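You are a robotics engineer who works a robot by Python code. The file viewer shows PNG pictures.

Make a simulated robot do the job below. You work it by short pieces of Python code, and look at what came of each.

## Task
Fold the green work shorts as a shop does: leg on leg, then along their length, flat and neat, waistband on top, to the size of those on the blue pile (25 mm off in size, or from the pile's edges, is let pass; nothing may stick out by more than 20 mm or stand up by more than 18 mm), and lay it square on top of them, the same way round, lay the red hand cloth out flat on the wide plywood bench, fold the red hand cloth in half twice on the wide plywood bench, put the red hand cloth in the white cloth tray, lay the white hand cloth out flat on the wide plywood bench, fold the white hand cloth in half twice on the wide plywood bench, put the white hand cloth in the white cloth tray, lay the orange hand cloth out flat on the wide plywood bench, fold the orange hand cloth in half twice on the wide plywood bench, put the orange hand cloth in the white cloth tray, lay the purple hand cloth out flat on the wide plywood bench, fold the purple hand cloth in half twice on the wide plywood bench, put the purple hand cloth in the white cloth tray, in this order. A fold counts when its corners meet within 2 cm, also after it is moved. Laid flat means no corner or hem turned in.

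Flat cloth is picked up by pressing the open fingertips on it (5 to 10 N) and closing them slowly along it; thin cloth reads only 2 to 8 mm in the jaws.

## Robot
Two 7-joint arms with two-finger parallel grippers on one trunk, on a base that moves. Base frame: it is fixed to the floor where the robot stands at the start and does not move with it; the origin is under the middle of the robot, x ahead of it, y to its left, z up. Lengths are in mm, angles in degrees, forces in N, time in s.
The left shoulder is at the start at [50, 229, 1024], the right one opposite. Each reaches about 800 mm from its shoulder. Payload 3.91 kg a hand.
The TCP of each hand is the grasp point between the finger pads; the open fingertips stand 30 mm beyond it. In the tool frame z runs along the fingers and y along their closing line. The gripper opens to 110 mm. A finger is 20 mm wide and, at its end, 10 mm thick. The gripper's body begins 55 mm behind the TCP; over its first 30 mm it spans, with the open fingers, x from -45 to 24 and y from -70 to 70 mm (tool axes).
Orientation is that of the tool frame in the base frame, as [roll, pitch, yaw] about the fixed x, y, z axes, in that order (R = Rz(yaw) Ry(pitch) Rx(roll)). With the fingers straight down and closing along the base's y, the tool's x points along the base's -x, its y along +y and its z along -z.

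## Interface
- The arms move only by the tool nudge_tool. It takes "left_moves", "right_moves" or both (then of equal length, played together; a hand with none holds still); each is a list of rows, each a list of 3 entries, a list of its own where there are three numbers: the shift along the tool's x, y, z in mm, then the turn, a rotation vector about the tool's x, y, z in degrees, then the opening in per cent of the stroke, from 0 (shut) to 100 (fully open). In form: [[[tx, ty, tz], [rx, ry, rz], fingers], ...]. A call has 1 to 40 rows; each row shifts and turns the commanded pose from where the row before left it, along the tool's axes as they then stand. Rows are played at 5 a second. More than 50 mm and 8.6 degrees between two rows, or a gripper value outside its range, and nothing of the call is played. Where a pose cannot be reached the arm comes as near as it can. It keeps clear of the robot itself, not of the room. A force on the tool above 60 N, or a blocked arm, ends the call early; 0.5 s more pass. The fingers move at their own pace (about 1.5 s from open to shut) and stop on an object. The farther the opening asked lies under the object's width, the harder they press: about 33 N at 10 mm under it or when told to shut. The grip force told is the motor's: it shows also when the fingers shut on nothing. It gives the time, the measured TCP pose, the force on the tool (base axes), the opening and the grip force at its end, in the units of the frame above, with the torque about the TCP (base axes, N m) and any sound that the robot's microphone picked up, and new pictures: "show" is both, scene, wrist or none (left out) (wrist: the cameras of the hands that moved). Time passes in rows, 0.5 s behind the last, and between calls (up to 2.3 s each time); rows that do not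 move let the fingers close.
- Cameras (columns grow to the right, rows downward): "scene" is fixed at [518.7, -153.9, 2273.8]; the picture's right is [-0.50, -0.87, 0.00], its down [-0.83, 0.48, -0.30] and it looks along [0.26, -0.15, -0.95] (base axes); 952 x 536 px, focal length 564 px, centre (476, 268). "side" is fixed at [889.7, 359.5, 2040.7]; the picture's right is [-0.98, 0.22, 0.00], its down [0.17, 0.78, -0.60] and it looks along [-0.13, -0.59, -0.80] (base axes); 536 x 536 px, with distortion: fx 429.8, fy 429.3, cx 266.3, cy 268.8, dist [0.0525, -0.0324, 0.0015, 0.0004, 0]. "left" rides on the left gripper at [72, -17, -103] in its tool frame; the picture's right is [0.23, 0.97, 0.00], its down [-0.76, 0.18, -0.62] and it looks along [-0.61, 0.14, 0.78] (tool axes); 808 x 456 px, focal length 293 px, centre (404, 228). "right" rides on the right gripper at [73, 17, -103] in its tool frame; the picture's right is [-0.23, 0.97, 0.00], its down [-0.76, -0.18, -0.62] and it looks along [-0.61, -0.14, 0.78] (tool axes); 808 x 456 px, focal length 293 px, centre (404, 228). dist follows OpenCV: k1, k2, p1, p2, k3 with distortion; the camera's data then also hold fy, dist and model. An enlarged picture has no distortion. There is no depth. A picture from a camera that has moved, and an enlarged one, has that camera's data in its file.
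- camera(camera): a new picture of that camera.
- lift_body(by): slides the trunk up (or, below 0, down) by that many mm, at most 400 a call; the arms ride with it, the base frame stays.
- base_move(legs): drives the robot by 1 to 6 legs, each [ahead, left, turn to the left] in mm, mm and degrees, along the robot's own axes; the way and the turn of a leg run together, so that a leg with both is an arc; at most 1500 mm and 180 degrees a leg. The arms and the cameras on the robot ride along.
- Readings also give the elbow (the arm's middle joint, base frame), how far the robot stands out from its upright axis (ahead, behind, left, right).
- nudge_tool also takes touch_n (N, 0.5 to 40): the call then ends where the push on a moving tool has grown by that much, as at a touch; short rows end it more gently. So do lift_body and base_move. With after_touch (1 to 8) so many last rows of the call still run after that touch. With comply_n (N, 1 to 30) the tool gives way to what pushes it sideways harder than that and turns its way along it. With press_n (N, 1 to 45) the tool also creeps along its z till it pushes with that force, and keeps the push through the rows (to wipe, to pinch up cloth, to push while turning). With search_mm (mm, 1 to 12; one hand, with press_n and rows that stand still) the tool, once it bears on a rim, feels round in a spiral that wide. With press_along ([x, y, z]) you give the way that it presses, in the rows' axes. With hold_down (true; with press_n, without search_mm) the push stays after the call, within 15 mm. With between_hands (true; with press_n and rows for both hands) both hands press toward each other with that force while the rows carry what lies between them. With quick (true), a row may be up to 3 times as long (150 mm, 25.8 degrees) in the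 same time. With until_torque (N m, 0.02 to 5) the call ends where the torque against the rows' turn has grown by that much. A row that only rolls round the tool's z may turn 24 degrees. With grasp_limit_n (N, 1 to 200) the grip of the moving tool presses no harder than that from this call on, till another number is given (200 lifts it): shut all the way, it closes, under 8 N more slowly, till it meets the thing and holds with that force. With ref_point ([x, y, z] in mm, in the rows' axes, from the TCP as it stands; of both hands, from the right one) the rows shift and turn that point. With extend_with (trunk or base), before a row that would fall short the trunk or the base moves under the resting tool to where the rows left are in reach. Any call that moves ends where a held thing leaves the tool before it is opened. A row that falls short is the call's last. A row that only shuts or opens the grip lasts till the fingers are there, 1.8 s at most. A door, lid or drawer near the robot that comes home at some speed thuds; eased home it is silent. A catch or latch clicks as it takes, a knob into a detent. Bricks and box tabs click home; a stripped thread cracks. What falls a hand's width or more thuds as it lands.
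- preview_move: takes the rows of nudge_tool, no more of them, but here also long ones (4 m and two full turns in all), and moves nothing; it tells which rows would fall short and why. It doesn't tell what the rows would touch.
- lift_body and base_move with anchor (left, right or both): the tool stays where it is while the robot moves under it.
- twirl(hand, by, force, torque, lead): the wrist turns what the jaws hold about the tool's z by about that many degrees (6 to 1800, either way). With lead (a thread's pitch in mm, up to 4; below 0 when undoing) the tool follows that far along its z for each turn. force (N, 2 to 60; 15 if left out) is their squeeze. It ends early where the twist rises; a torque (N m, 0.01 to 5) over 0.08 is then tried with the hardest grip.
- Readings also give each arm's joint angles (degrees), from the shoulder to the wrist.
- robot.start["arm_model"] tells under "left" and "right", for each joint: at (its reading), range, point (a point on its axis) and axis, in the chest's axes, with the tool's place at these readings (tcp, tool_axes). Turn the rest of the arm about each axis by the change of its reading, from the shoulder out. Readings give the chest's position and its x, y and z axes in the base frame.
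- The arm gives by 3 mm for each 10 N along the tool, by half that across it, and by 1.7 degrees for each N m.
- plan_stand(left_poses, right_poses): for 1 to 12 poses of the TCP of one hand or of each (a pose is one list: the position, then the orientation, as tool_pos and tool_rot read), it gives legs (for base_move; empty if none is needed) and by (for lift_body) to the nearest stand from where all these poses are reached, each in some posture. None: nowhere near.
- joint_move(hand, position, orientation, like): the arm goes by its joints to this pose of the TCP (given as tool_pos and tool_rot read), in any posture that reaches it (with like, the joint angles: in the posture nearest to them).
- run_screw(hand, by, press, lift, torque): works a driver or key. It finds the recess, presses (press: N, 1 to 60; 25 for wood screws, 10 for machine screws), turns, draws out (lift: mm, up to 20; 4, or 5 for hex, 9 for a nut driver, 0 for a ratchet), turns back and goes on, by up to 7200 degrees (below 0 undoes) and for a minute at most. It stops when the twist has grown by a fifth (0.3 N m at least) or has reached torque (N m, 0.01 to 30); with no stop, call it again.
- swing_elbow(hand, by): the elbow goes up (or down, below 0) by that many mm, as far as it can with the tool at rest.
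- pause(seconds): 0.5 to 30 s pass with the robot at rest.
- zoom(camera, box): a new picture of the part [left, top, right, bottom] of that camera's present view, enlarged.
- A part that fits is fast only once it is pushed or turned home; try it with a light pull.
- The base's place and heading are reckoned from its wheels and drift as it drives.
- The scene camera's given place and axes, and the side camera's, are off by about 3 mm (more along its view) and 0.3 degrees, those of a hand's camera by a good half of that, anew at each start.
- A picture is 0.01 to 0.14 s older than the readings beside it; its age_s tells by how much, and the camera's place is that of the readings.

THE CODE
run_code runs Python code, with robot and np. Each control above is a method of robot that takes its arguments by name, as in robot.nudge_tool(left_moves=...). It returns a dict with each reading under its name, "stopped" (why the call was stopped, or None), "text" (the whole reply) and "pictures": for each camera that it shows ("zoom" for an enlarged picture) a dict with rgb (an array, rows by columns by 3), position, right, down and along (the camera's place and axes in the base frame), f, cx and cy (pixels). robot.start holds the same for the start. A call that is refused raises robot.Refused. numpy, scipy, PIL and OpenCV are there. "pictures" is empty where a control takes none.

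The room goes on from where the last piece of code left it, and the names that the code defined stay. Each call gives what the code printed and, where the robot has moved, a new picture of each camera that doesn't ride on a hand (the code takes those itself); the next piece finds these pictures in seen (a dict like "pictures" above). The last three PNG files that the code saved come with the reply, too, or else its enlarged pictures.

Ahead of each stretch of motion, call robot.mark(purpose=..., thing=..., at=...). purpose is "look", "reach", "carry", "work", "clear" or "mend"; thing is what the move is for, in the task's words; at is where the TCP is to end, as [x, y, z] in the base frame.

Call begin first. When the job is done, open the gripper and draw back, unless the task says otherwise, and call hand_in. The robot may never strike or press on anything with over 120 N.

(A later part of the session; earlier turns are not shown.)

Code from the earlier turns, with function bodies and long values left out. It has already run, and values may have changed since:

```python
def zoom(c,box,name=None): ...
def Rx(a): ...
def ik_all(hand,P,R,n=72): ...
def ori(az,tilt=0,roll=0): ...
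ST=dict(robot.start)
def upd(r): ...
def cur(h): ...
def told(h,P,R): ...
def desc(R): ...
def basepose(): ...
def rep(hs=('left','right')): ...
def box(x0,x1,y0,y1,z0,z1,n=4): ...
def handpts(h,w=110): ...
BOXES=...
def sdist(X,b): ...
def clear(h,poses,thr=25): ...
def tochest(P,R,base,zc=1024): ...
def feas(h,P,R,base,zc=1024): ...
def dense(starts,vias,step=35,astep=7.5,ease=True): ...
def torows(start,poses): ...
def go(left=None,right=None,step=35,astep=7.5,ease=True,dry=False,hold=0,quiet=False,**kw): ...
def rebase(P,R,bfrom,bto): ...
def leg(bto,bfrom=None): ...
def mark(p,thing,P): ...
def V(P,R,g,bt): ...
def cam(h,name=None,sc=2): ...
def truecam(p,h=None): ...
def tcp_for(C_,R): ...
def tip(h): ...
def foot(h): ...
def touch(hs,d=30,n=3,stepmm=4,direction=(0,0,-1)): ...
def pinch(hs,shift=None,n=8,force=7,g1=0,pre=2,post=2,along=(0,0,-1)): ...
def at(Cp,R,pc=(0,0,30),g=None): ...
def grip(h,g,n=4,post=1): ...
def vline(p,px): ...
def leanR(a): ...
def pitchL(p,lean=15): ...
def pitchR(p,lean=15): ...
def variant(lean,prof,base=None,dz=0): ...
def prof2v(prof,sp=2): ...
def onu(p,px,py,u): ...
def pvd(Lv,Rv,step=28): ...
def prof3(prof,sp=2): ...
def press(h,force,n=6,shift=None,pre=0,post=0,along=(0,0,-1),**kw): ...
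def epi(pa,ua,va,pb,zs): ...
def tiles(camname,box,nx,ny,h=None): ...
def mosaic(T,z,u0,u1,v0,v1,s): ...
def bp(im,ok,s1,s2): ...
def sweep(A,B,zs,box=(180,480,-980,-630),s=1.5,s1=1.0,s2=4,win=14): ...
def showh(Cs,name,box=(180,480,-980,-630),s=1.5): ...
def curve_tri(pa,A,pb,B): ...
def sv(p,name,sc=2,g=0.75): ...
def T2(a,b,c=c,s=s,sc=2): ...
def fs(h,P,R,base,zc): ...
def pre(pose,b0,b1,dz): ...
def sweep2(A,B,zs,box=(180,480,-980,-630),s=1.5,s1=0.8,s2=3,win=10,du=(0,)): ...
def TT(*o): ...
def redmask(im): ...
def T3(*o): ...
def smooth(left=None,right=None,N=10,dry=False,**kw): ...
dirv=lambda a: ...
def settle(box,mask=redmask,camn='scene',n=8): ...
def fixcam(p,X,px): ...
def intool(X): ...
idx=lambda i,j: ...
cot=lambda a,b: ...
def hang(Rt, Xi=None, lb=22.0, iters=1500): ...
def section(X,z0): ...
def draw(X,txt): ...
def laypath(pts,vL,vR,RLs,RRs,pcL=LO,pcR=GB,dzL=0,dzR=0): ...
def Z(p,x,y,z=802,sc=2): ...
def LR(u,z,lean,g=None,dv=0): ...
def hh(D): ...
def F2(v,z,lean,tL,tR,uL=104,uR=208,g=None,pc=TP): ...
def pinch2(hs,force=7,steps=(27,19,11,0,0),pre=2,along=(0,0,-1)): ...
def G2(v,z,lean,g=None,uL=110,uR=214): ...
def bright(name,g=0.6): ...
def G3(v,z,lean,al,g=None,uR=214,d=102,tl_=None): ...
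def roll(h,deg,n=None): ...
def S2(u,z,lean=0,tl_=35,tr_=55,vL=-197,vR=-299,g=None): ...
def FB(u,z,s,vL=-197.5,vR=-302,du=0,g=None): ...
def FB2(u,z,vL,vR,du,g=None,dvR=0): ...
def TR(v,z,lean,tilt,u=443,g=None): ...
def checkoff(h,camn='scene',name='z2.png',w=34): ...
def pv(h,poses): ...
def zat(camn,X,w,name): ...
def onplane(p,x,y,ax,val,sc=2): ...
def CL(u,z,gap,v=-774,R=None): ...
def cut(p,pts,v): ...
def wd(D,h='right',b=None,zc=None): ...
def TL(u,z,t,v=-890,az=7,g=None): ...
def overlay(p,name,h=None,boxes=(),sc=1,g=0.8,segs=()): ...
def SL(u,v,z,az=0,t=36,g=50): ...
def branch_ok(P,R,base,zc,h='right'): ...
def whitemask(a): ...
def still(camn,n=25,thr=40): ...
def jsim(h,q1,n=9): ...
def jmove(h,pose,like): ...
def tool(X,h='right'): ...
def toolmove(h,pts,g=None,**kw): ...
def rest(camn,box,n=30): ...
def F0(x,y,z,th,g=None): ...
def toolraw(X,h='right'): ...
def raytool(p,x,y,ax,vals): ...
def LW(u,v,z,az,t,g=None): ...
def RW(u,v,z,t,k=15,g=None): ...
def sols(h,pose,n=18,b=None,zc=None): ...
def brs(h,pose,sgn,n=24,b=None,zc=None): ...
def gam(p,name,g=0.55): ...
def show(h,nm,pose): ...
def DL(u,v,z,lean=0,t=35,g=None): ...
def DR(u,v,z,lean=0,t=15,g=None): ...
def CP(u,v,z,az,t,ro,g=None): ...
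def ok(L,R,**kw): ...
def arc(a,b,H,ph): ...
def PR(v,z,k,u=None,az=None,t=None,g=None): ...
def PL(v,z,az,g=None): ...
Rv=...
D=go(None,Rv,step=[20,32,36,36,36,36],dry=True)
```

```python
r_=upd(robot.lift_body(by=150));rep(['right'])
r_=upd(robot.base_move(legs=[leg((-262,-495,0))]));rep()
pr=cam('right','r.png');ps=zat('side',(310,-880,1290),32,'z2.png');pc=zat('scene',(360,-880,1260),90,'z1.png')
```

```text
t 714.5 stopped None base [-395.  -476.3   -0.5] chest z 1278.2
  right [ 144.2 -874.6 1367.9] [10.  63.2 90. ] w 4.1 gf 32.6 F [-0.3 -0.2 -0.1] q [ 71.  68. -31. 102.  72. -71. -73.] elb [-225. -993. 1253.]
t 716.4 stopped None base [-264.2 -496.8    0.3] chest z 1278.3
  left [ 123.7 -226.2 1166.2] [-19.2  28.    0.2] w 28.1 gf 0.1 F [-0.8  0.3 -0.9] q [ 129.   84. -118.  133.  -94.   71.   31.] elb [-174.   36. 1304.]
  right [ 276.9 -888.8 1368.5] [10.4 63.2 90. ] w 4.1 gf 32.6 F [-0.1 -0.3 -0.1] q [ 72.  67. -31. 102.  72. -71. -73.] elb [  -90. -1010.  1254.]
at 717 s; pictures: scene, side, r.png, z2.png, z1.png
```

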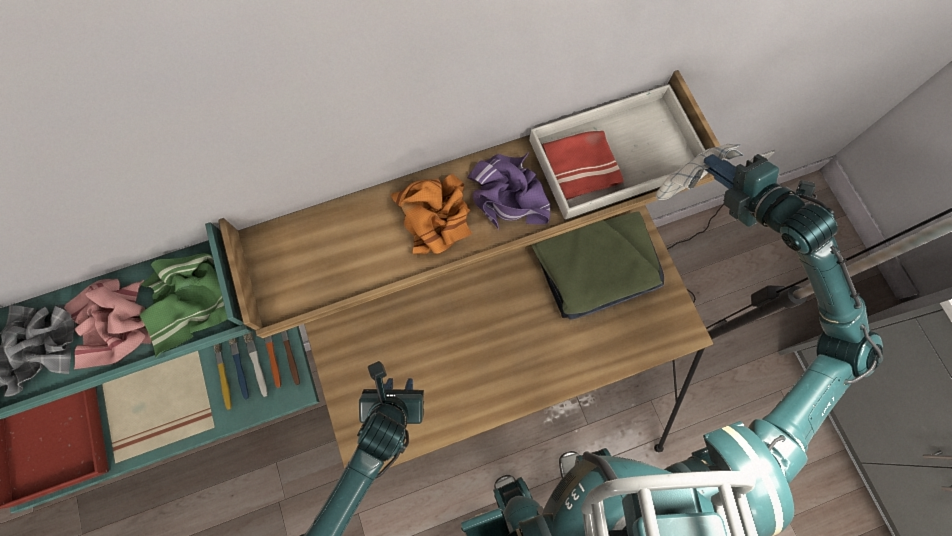

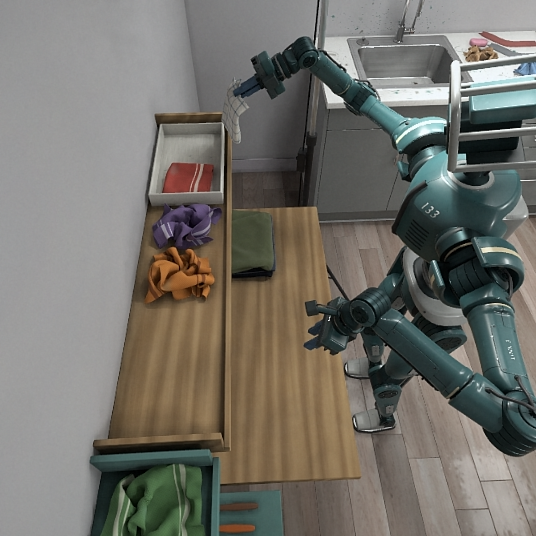

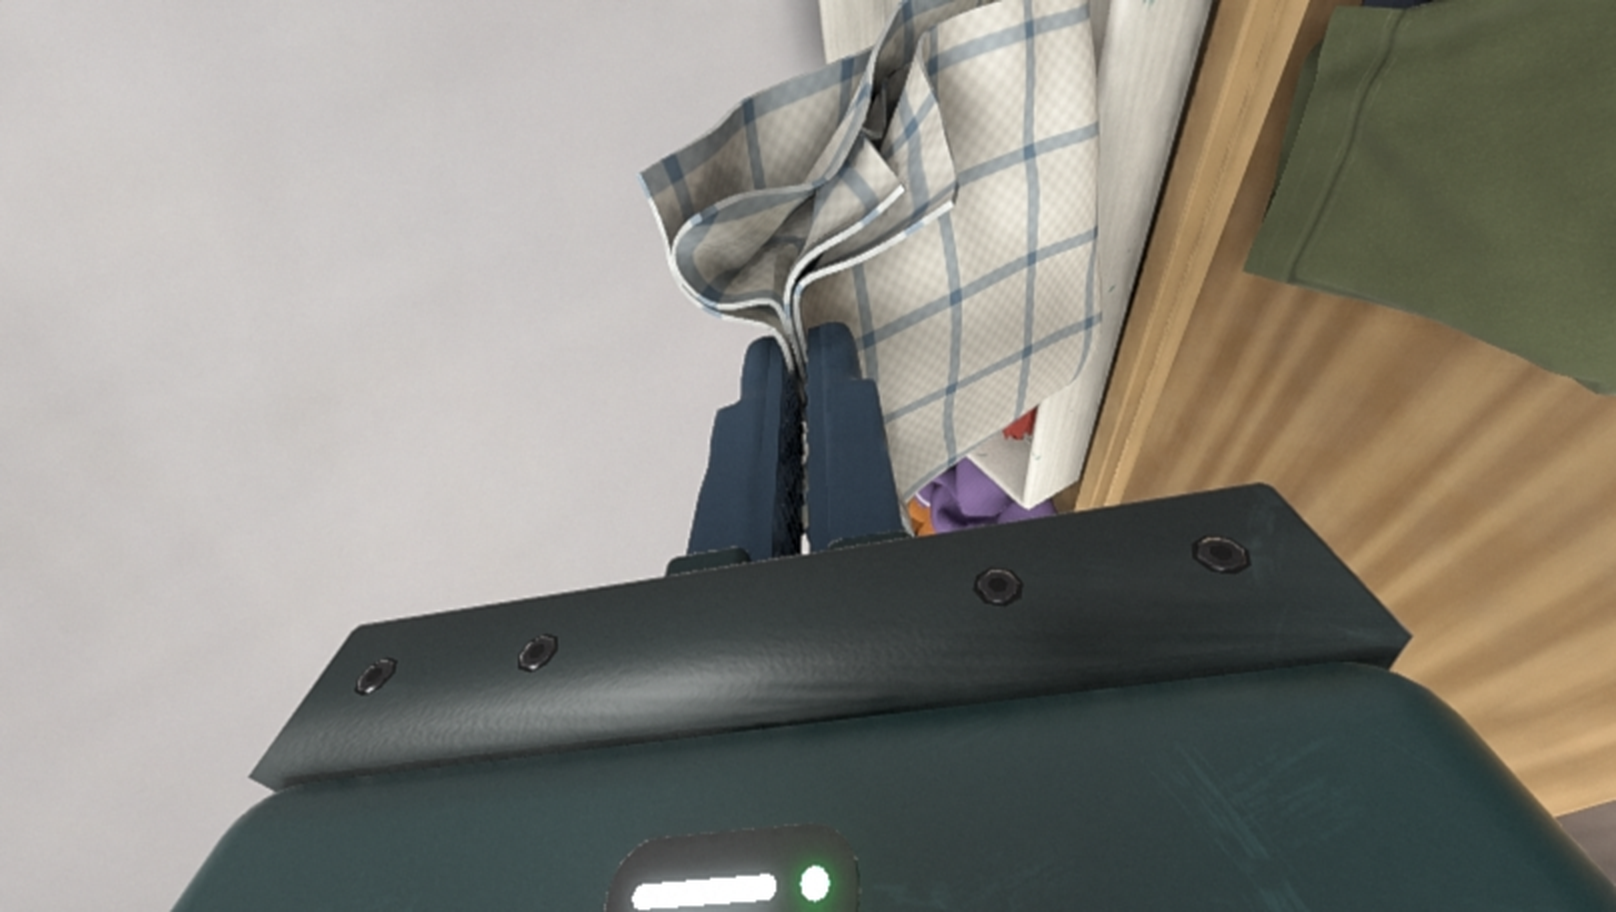

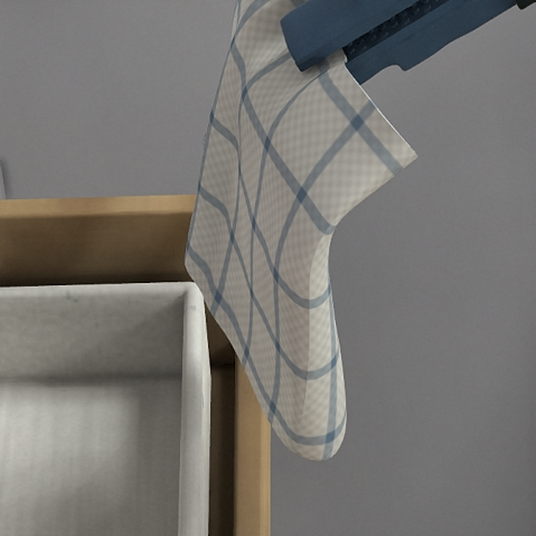

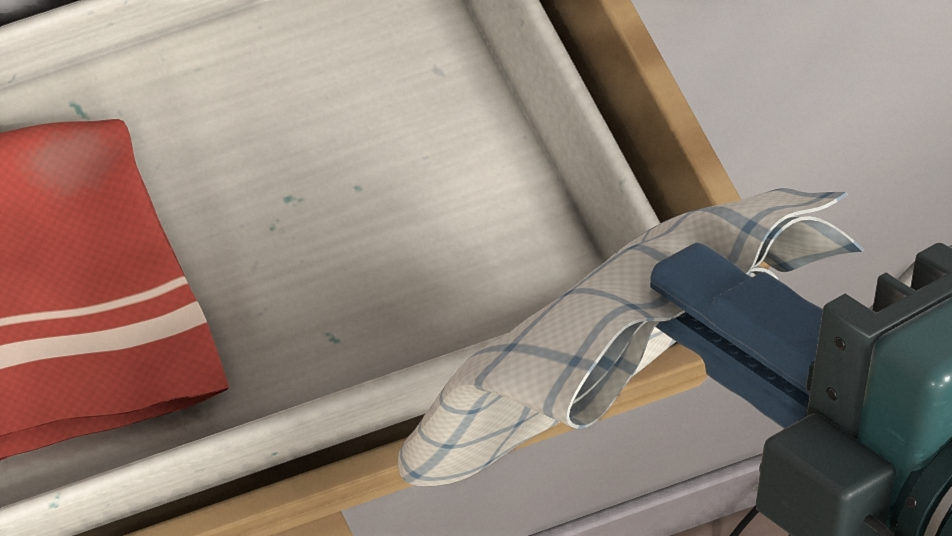

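```python
prt=truecam(pr,'right')
print('tip told',tip('right'),'upper fingertip seen',T3((ps,288,45,1),(pc,668,262,1)))
P_,R_=cur('right');print('told upper fingertip',P_+R_@[0,-10,30])
print('fold corner',T3((ps,328,455,1),(pc,408,478,1)),T3((prt,1085,372,2),(ps,328,455,1)))
print('fold top',T3((ps,415,158,1),(pc,575,427,1)))
for v in (-920,-940,-960): print('M',onplane(ps,187,265,1,v,1))
print('tray by right cam: rim front-left',Z(prt,1030,505,1210),'floor')
```

```text
tip told [ 303.2 -883.9 1355. ] upper fingertip seen (array([ 297.8, -879.8, 1374. ]), [0.4, 0.4])
told upper fingertip [ 307.7 -883.1 1363.9]
fold corner (array([ 291.7, -821.1, 1254. ]), [0.3, 0.3]) (array([ 294.9, -827.5, 1251.1]), [3.7, 3.7])
fold top (array([ 256.9, -829.1, 1363. ]), [0.3, 0.3])
M [ 341.4 -920.  1265. ]
M [ 342.8 -940.  1251.7]
M [ 344.2 -960.  1238.3]
tray by right cam: rim front-left [ 342.2 -667.1 1210. ] floor
at 717 s; pictures: none, as the robot has not moved
```

```python
vT=-897
Rv=[TL(400,1350,64,vT,4),TL(485,1318,66,vT,-2),TL(508,1284,66,vT,-3),TL(480,1270,63,vT,-3),TL(447,1259,58,vT,-2),TL(422,1235,50,vT,-1),TL(404,1206,42,vT,0),TL(396,1186,37,vT,0)]
D=go(None,Rv,step=[36,32,20,16,16,16,16,12],dry=True);print(wd(D))
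```

```text
rows 19 {'right': {('fing', 'trayF'): (14, 18), ('fing', 'trayfloor'): (4, 18), ('fing', 'shelf'): (25, 18)}}
every row is in reach
[424, 448, 473, 495, 517, 534, 544, 552, 551, 538, 526, 516, 509, 506, 505, 506, 509, 511, 513]
at 717 s; pictures: scene, side
```

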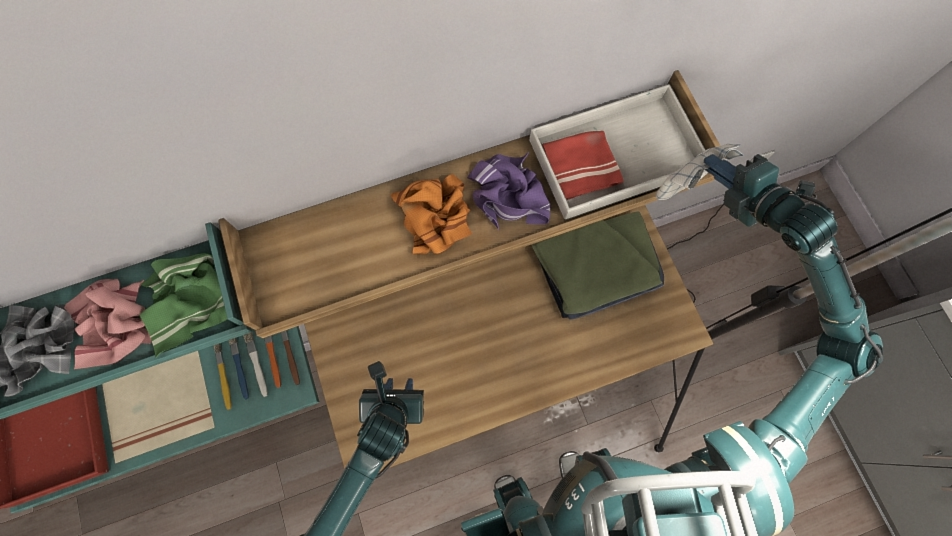

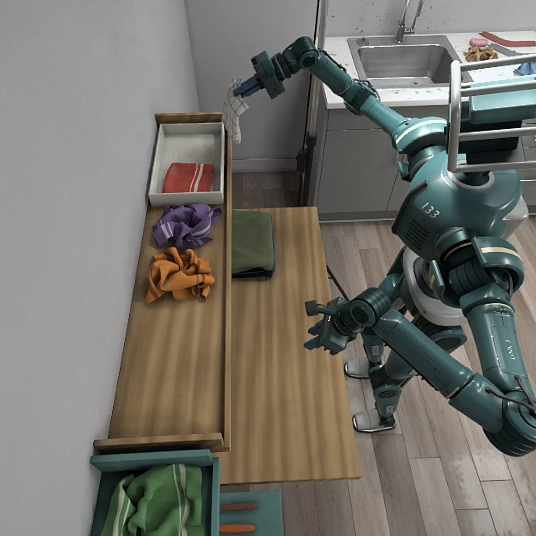

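```python
go(None,Rv[:5],step=[36,32,20,16,16])
pr=cam('right','r.png');ps=zat('side',(460,-890,1210),36,'z2.png');pc=zat('scene',(450,-880,1200),90,'z1.png')
```

```text
{"right joints allow a turn about the tool's z of": [320.0, -110.0]}
t 720.3 stopped None base [-263.9 -496.9    0.3] chest z 1278.3
  right [ 422.3 -896.1 1274. ] [-1.8 58.2 90.1] w 4.1 gf 33.2 F [ 0.  -0.1 -0.3] q [ 74.  46. -42.  74.  48. -65. -72.] elb [   5. -941. 1229.]
at 720 s; pictures: scene, side, r.png, z2.png, z1.png
```

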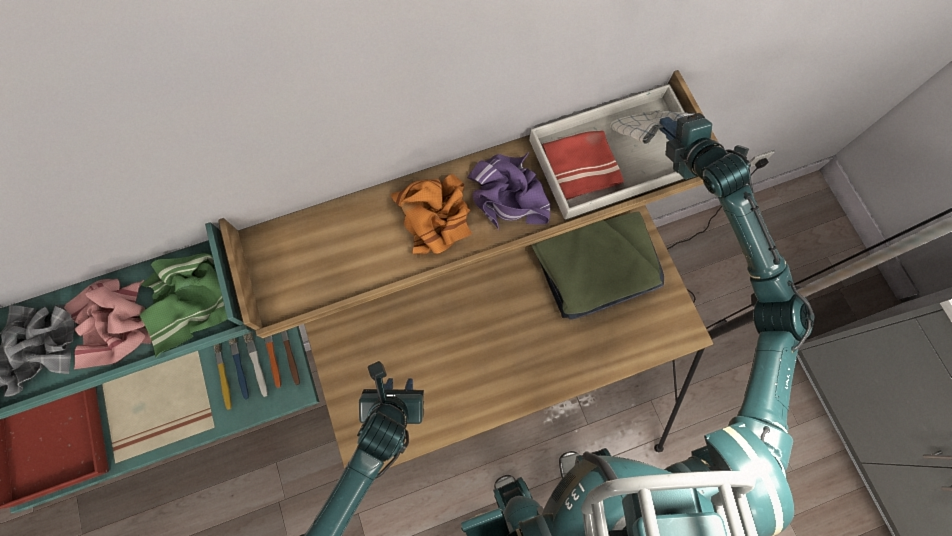

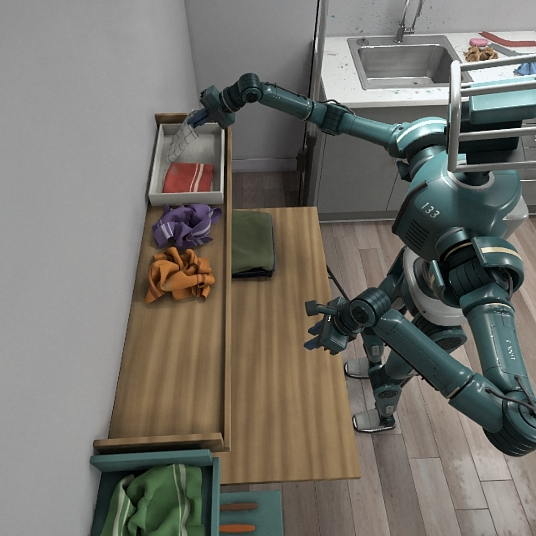

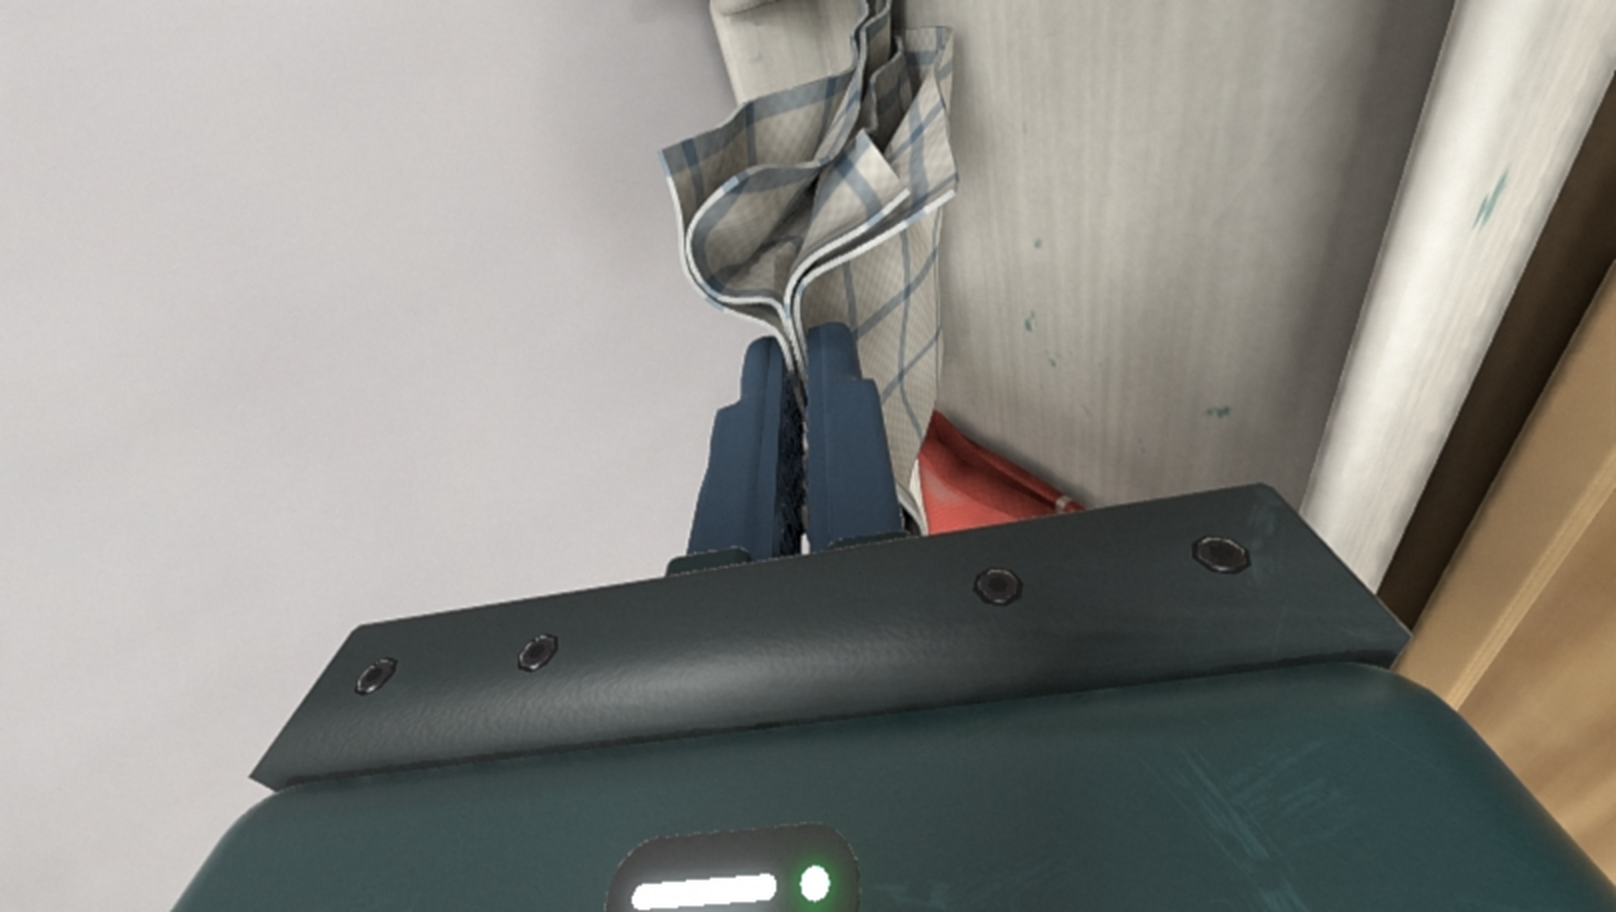

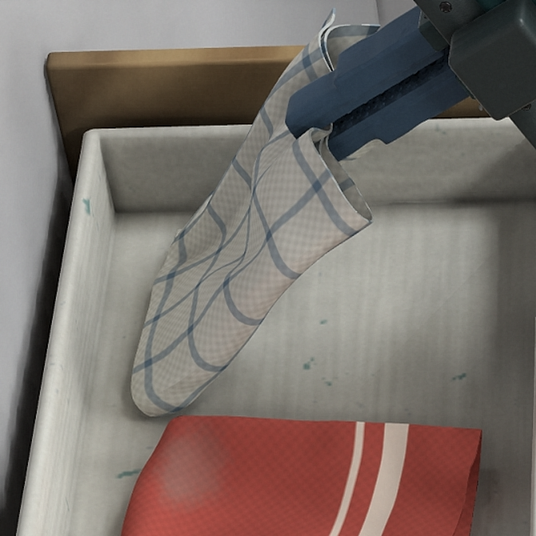

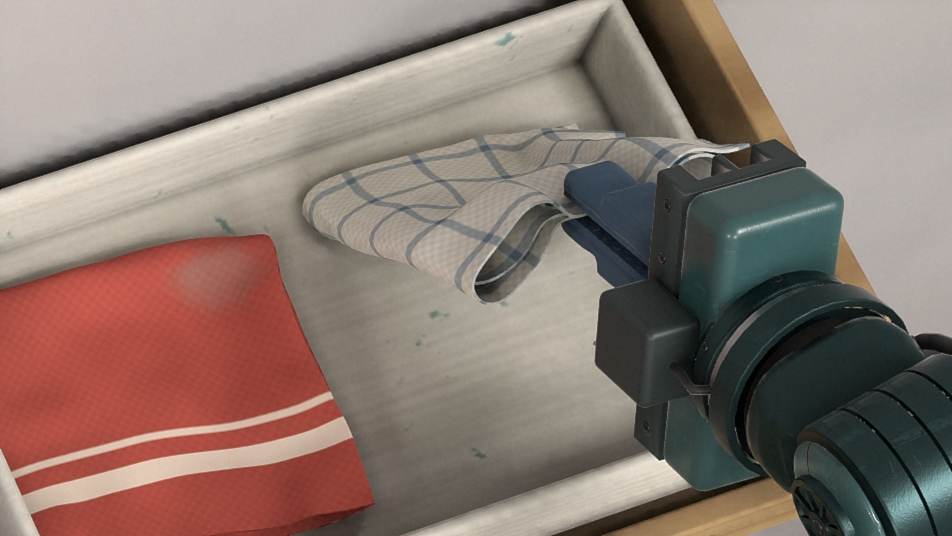

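```python
Rv2=[TL(422,1235,50,vT,-1),TL(405,1206,42,vT,0),TL(399,1186,37,vT,0)]
if ok(None,Rv2,step=[16,16,12]): go(None,Rv2,step=[16,16,12])
pr=cam('right','r.png');ps=zat('side',(440,-890,1190),36,'z2.png');pc=zat('scene',(440,-880,1190),90,'z1.png')
```

```text
rows 7 {'right': {('fing', 'trayF'): (17, 6), ('fing', 'trayfloor'): (4, 6), ('fing', 'shelf'): (25, 6)}}
every row is in reach
{"right joints allow a turn about the tool's z of": [310.0, -100.0]}
t 722.2 stopped None base [-263.9 -496.9    0.3] chest z 1278.3
  right [ 380.7 -896.5 1210.3] [-0.1 37.  89.8] w 4.1 gf 33.3 F [-0.1 -0.6  0.2] q [ 74.  46. -44.  72.  57. -82. -76.] elb [   2. -942. 1229.]
at 722 s; pictures: scene, side, r.png, z2.png, z1.png
```

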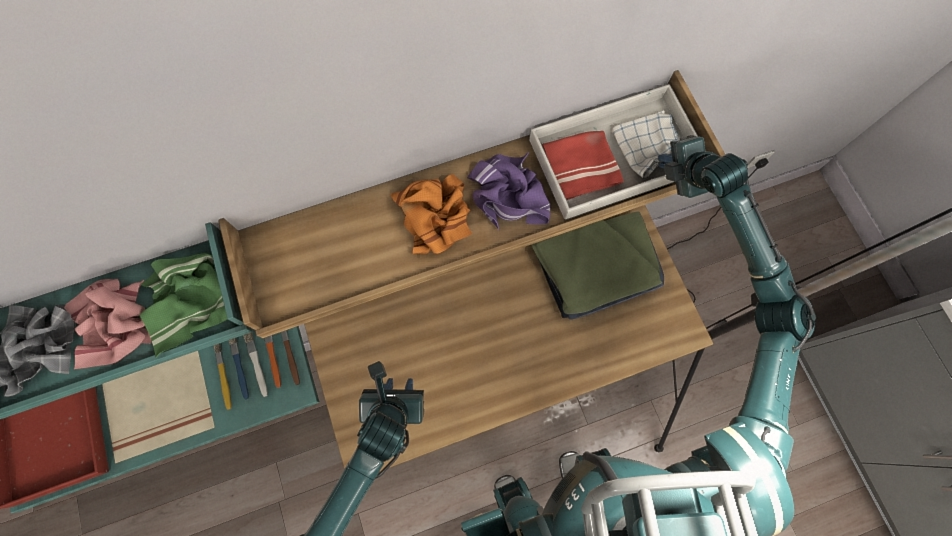

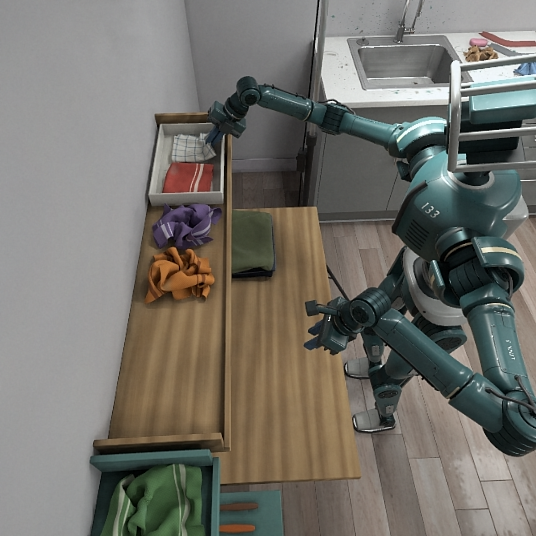

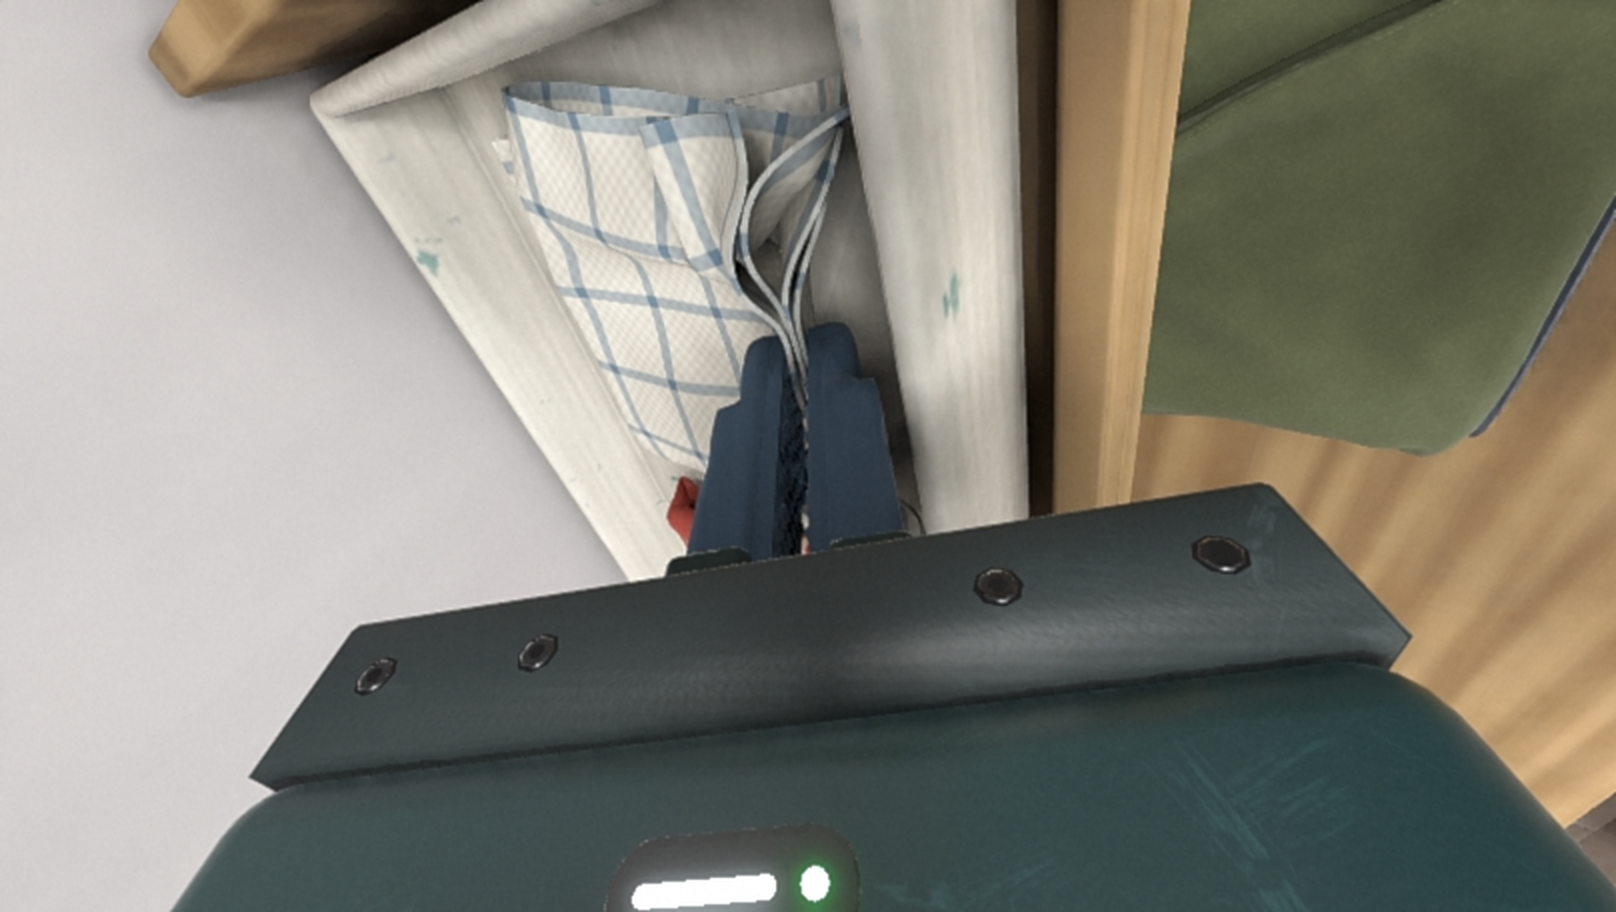

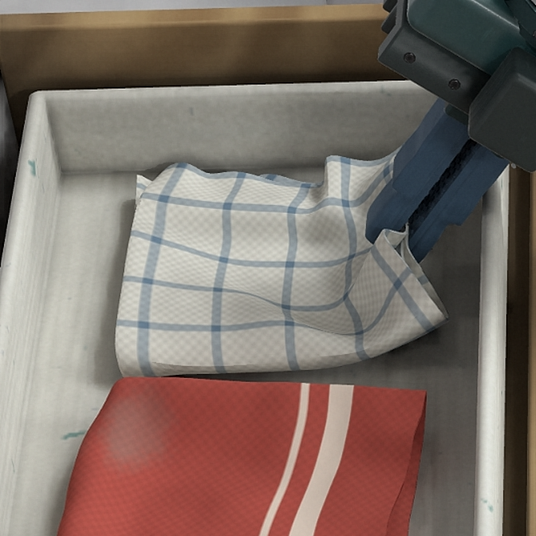

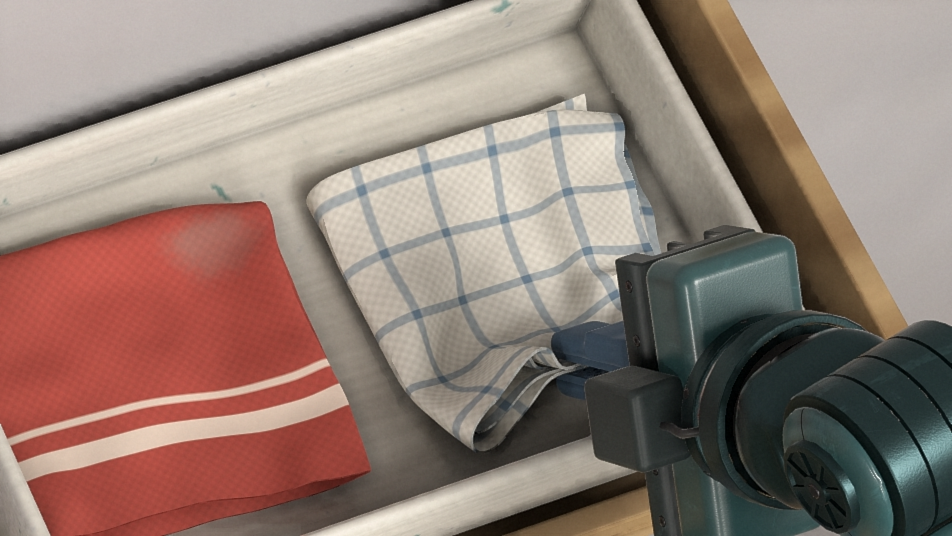

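```python
P_,R_=cur('right')
mark('clear','white hand cloth',P_-R_[:,2]*90)
go(None,[(P_+[3,0,3],R_,12)],step=2.2,quiet=True)
P_,R_=cur('right')
Rv=[(P_-R_[:,2]*30,R_,13),(P_-R_[:,2]*80+[-12,10,0],R_,20)]
if ok(None,Rv,step=[12,30]): go(None,Rv,step=[12,30])
pr=cam('right','r.png');ps=zat('side',(440,-890,1190),30,'z2.png');pc=zat('scene',(430,-900,1190),70,'z1.png')
```

```text
{"right joints allow a turn about the tool's z of": [310.0, -100.0]}
rows 6 {'right': {('fing', 'trayF'): (10, 3), ('fing', 'trayfloor'): (5, 0)}}
every row is in reach
{"right joints allow a turn about the tool's z of": [270.0, -100.0]}
t 725.2 stopped None base [-263.9 -496.9    0.3] chest z 1278.8
  right [ 323.5 -886.6 1278. ] [-0.2 37.  90. ] w 23.2 gf 0.0 F [-0.2 -0.7 -0.2] q [ 78.  52. -42.  85.  62. -93. -69.] elb [ -17. -965. 1253.]
at 725 s; pictures: scene, side, r.png, z2.png, z1.png
```

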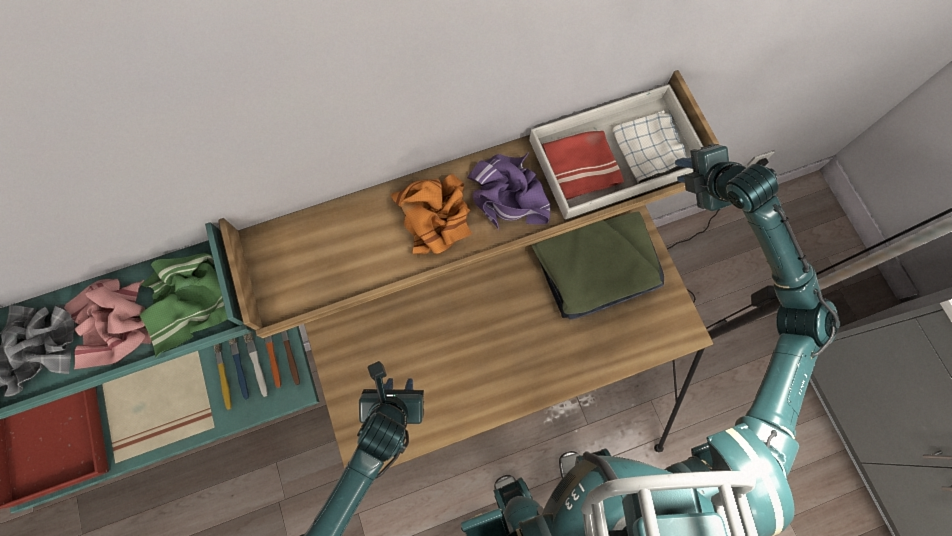

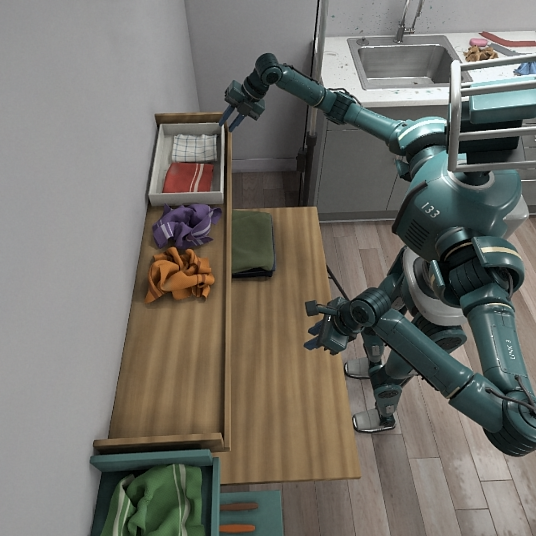

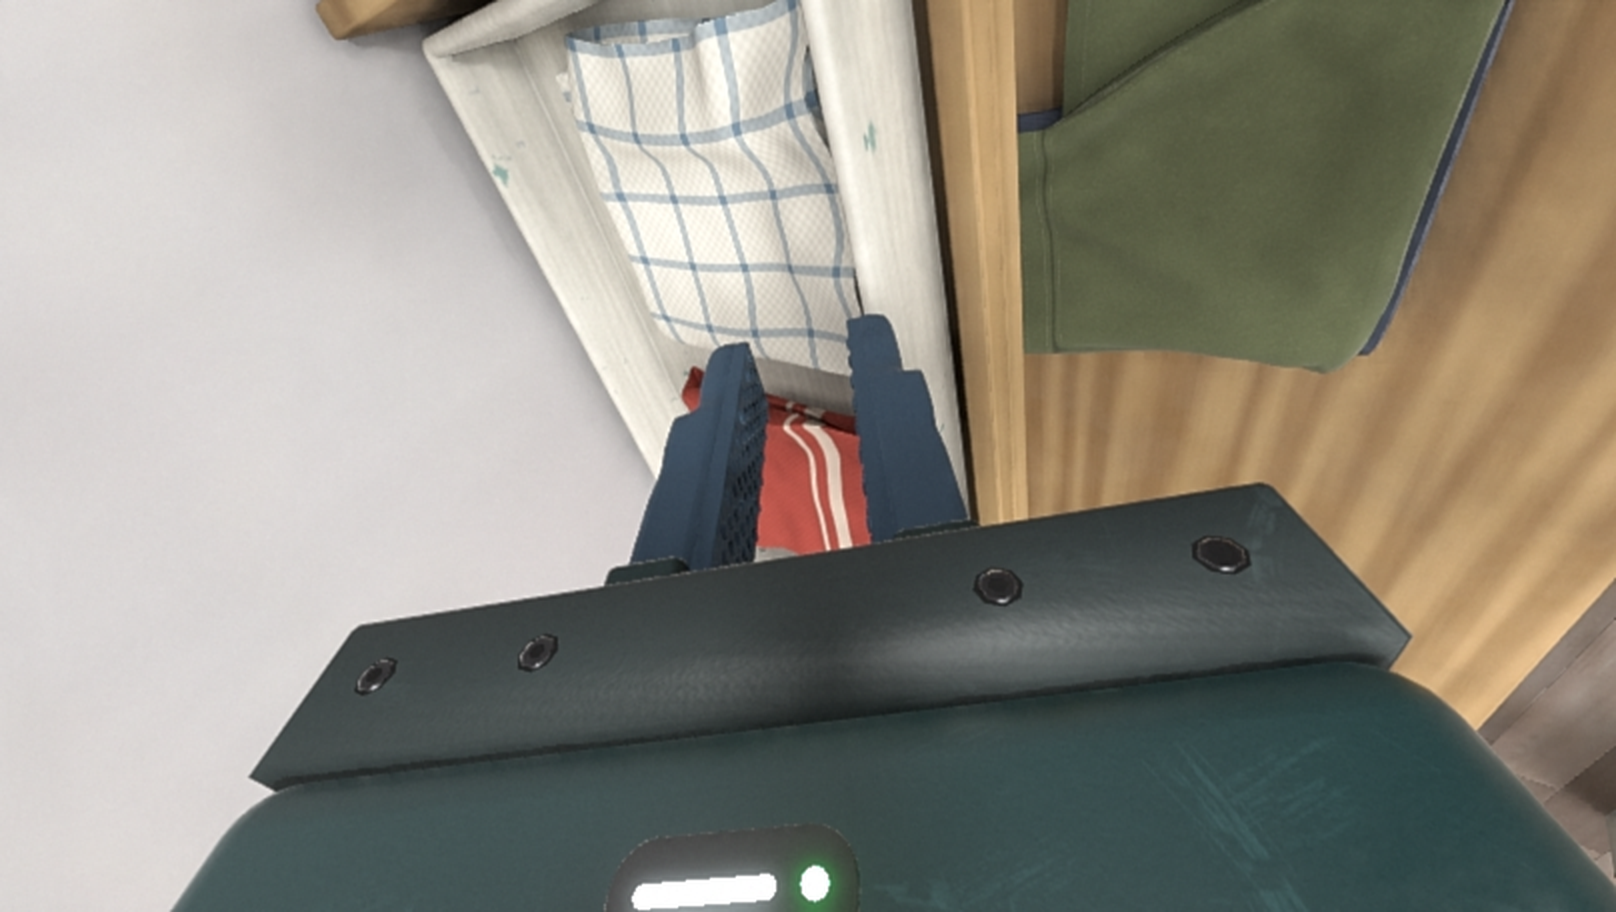

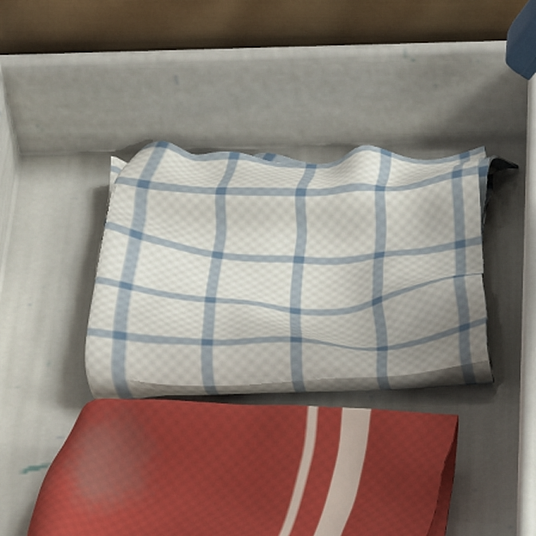

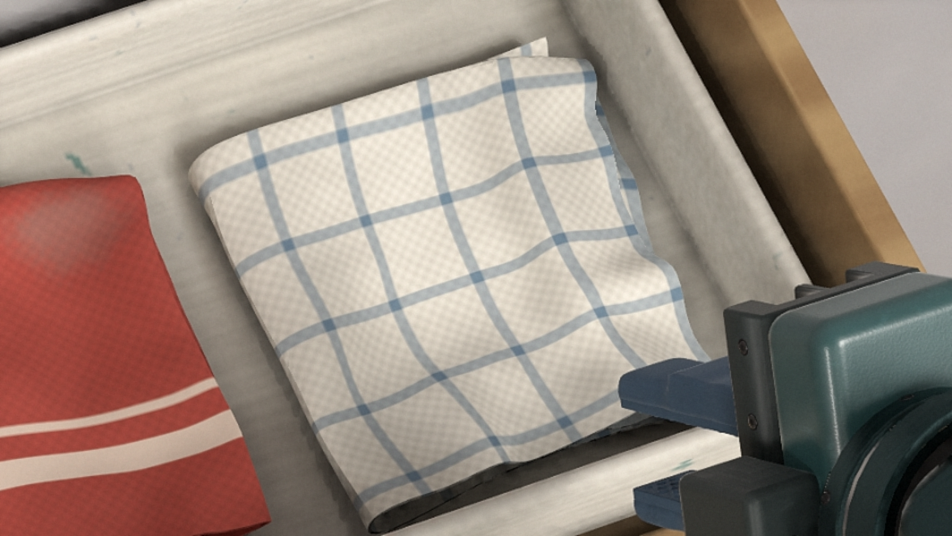

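```python
zs=zoom('scene',[515,70,725,230]);gam(zs,'a.png',0.8)
zd=zoom('side',[135,105,245,215]);gam(zd,'b.png',0.8)
pr=cam('right','c.png')
```

```text
at 725 s; pictures: a.png, b.png, c.png
```

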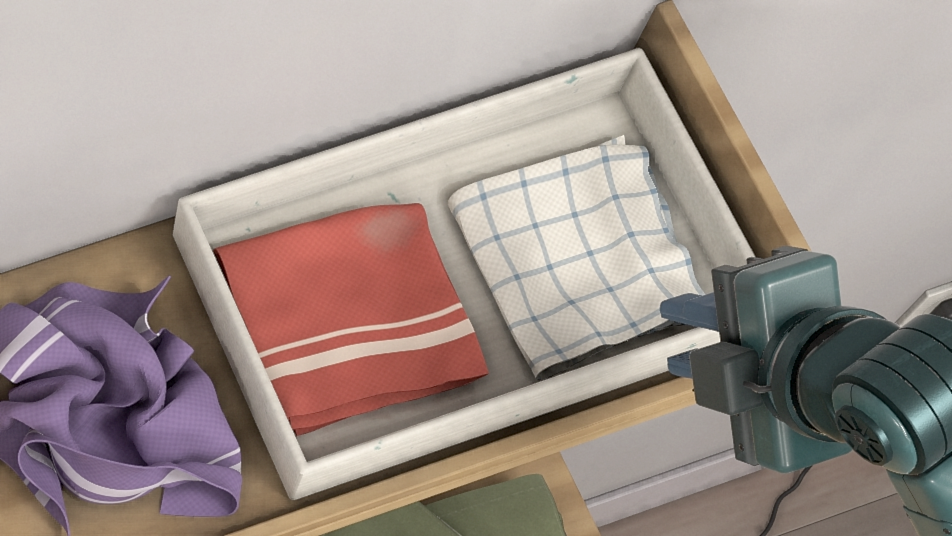

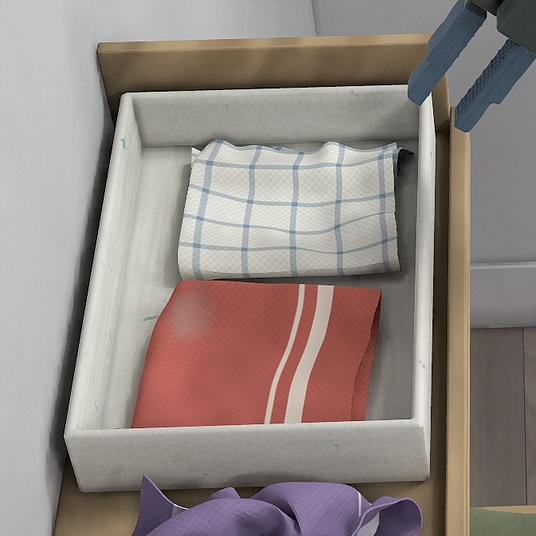

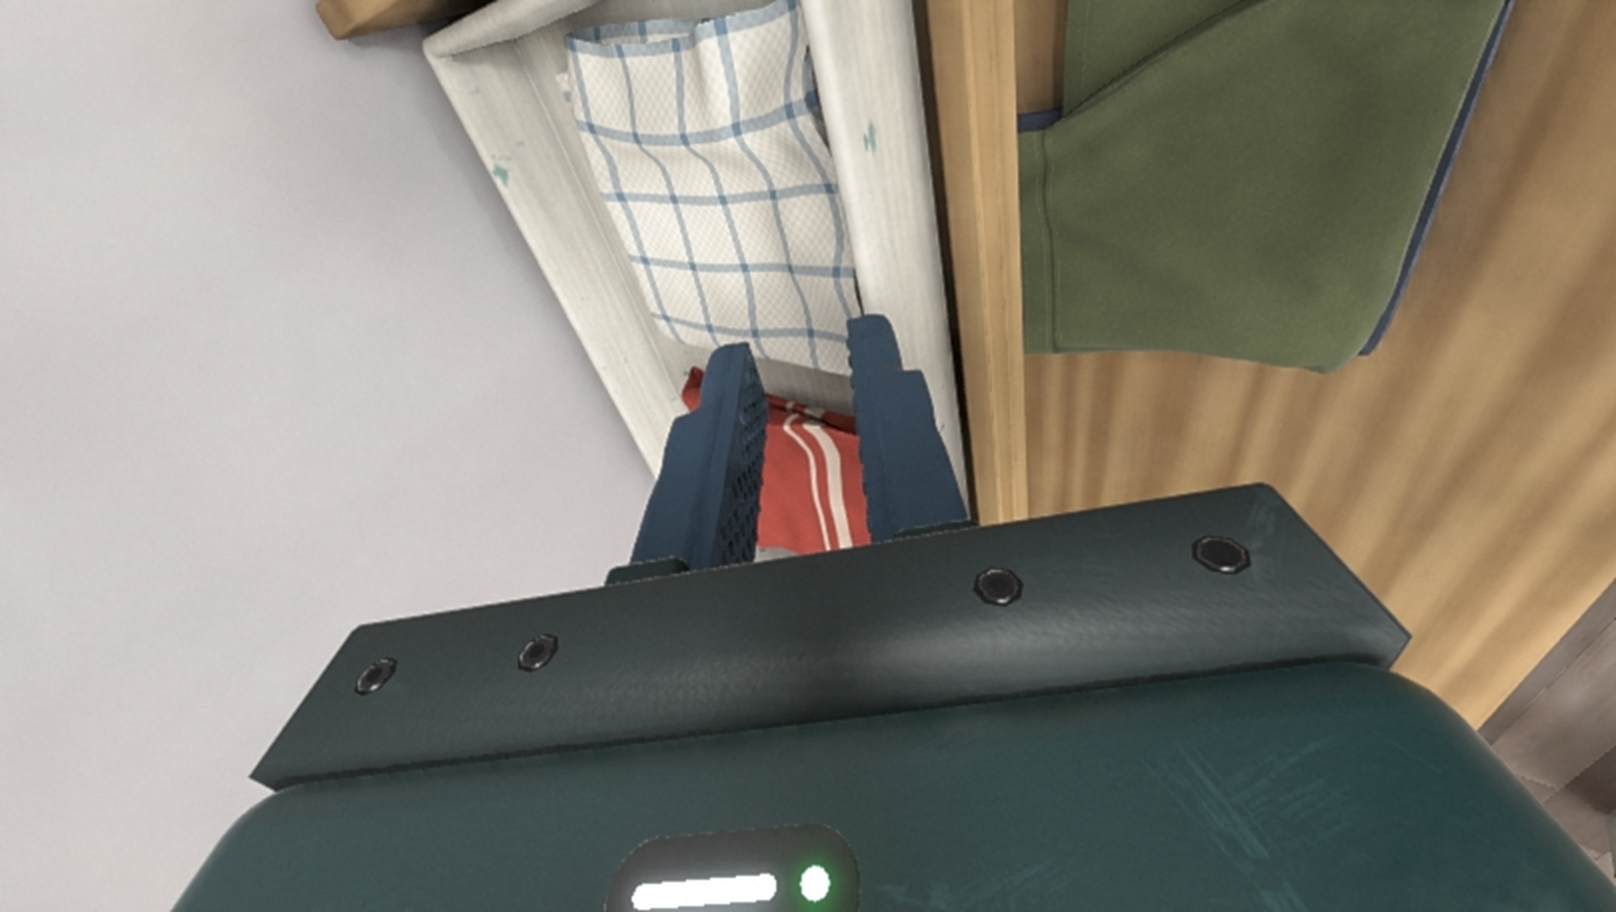

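```python
z1=zat('side',(365,-958,1180),14,'a.png');gam(z1,'a.png',0.7)
z2=zat('scene',(490,-958,1180),28,'b.png');gam(z2,'b.png',1.0)
z3=zat('side',(490,-958,1180),14,'c.png');gam(z3,'c.png',1.0)
```

```text
at 725 s; pictures: a.png, b.png, c.png
```

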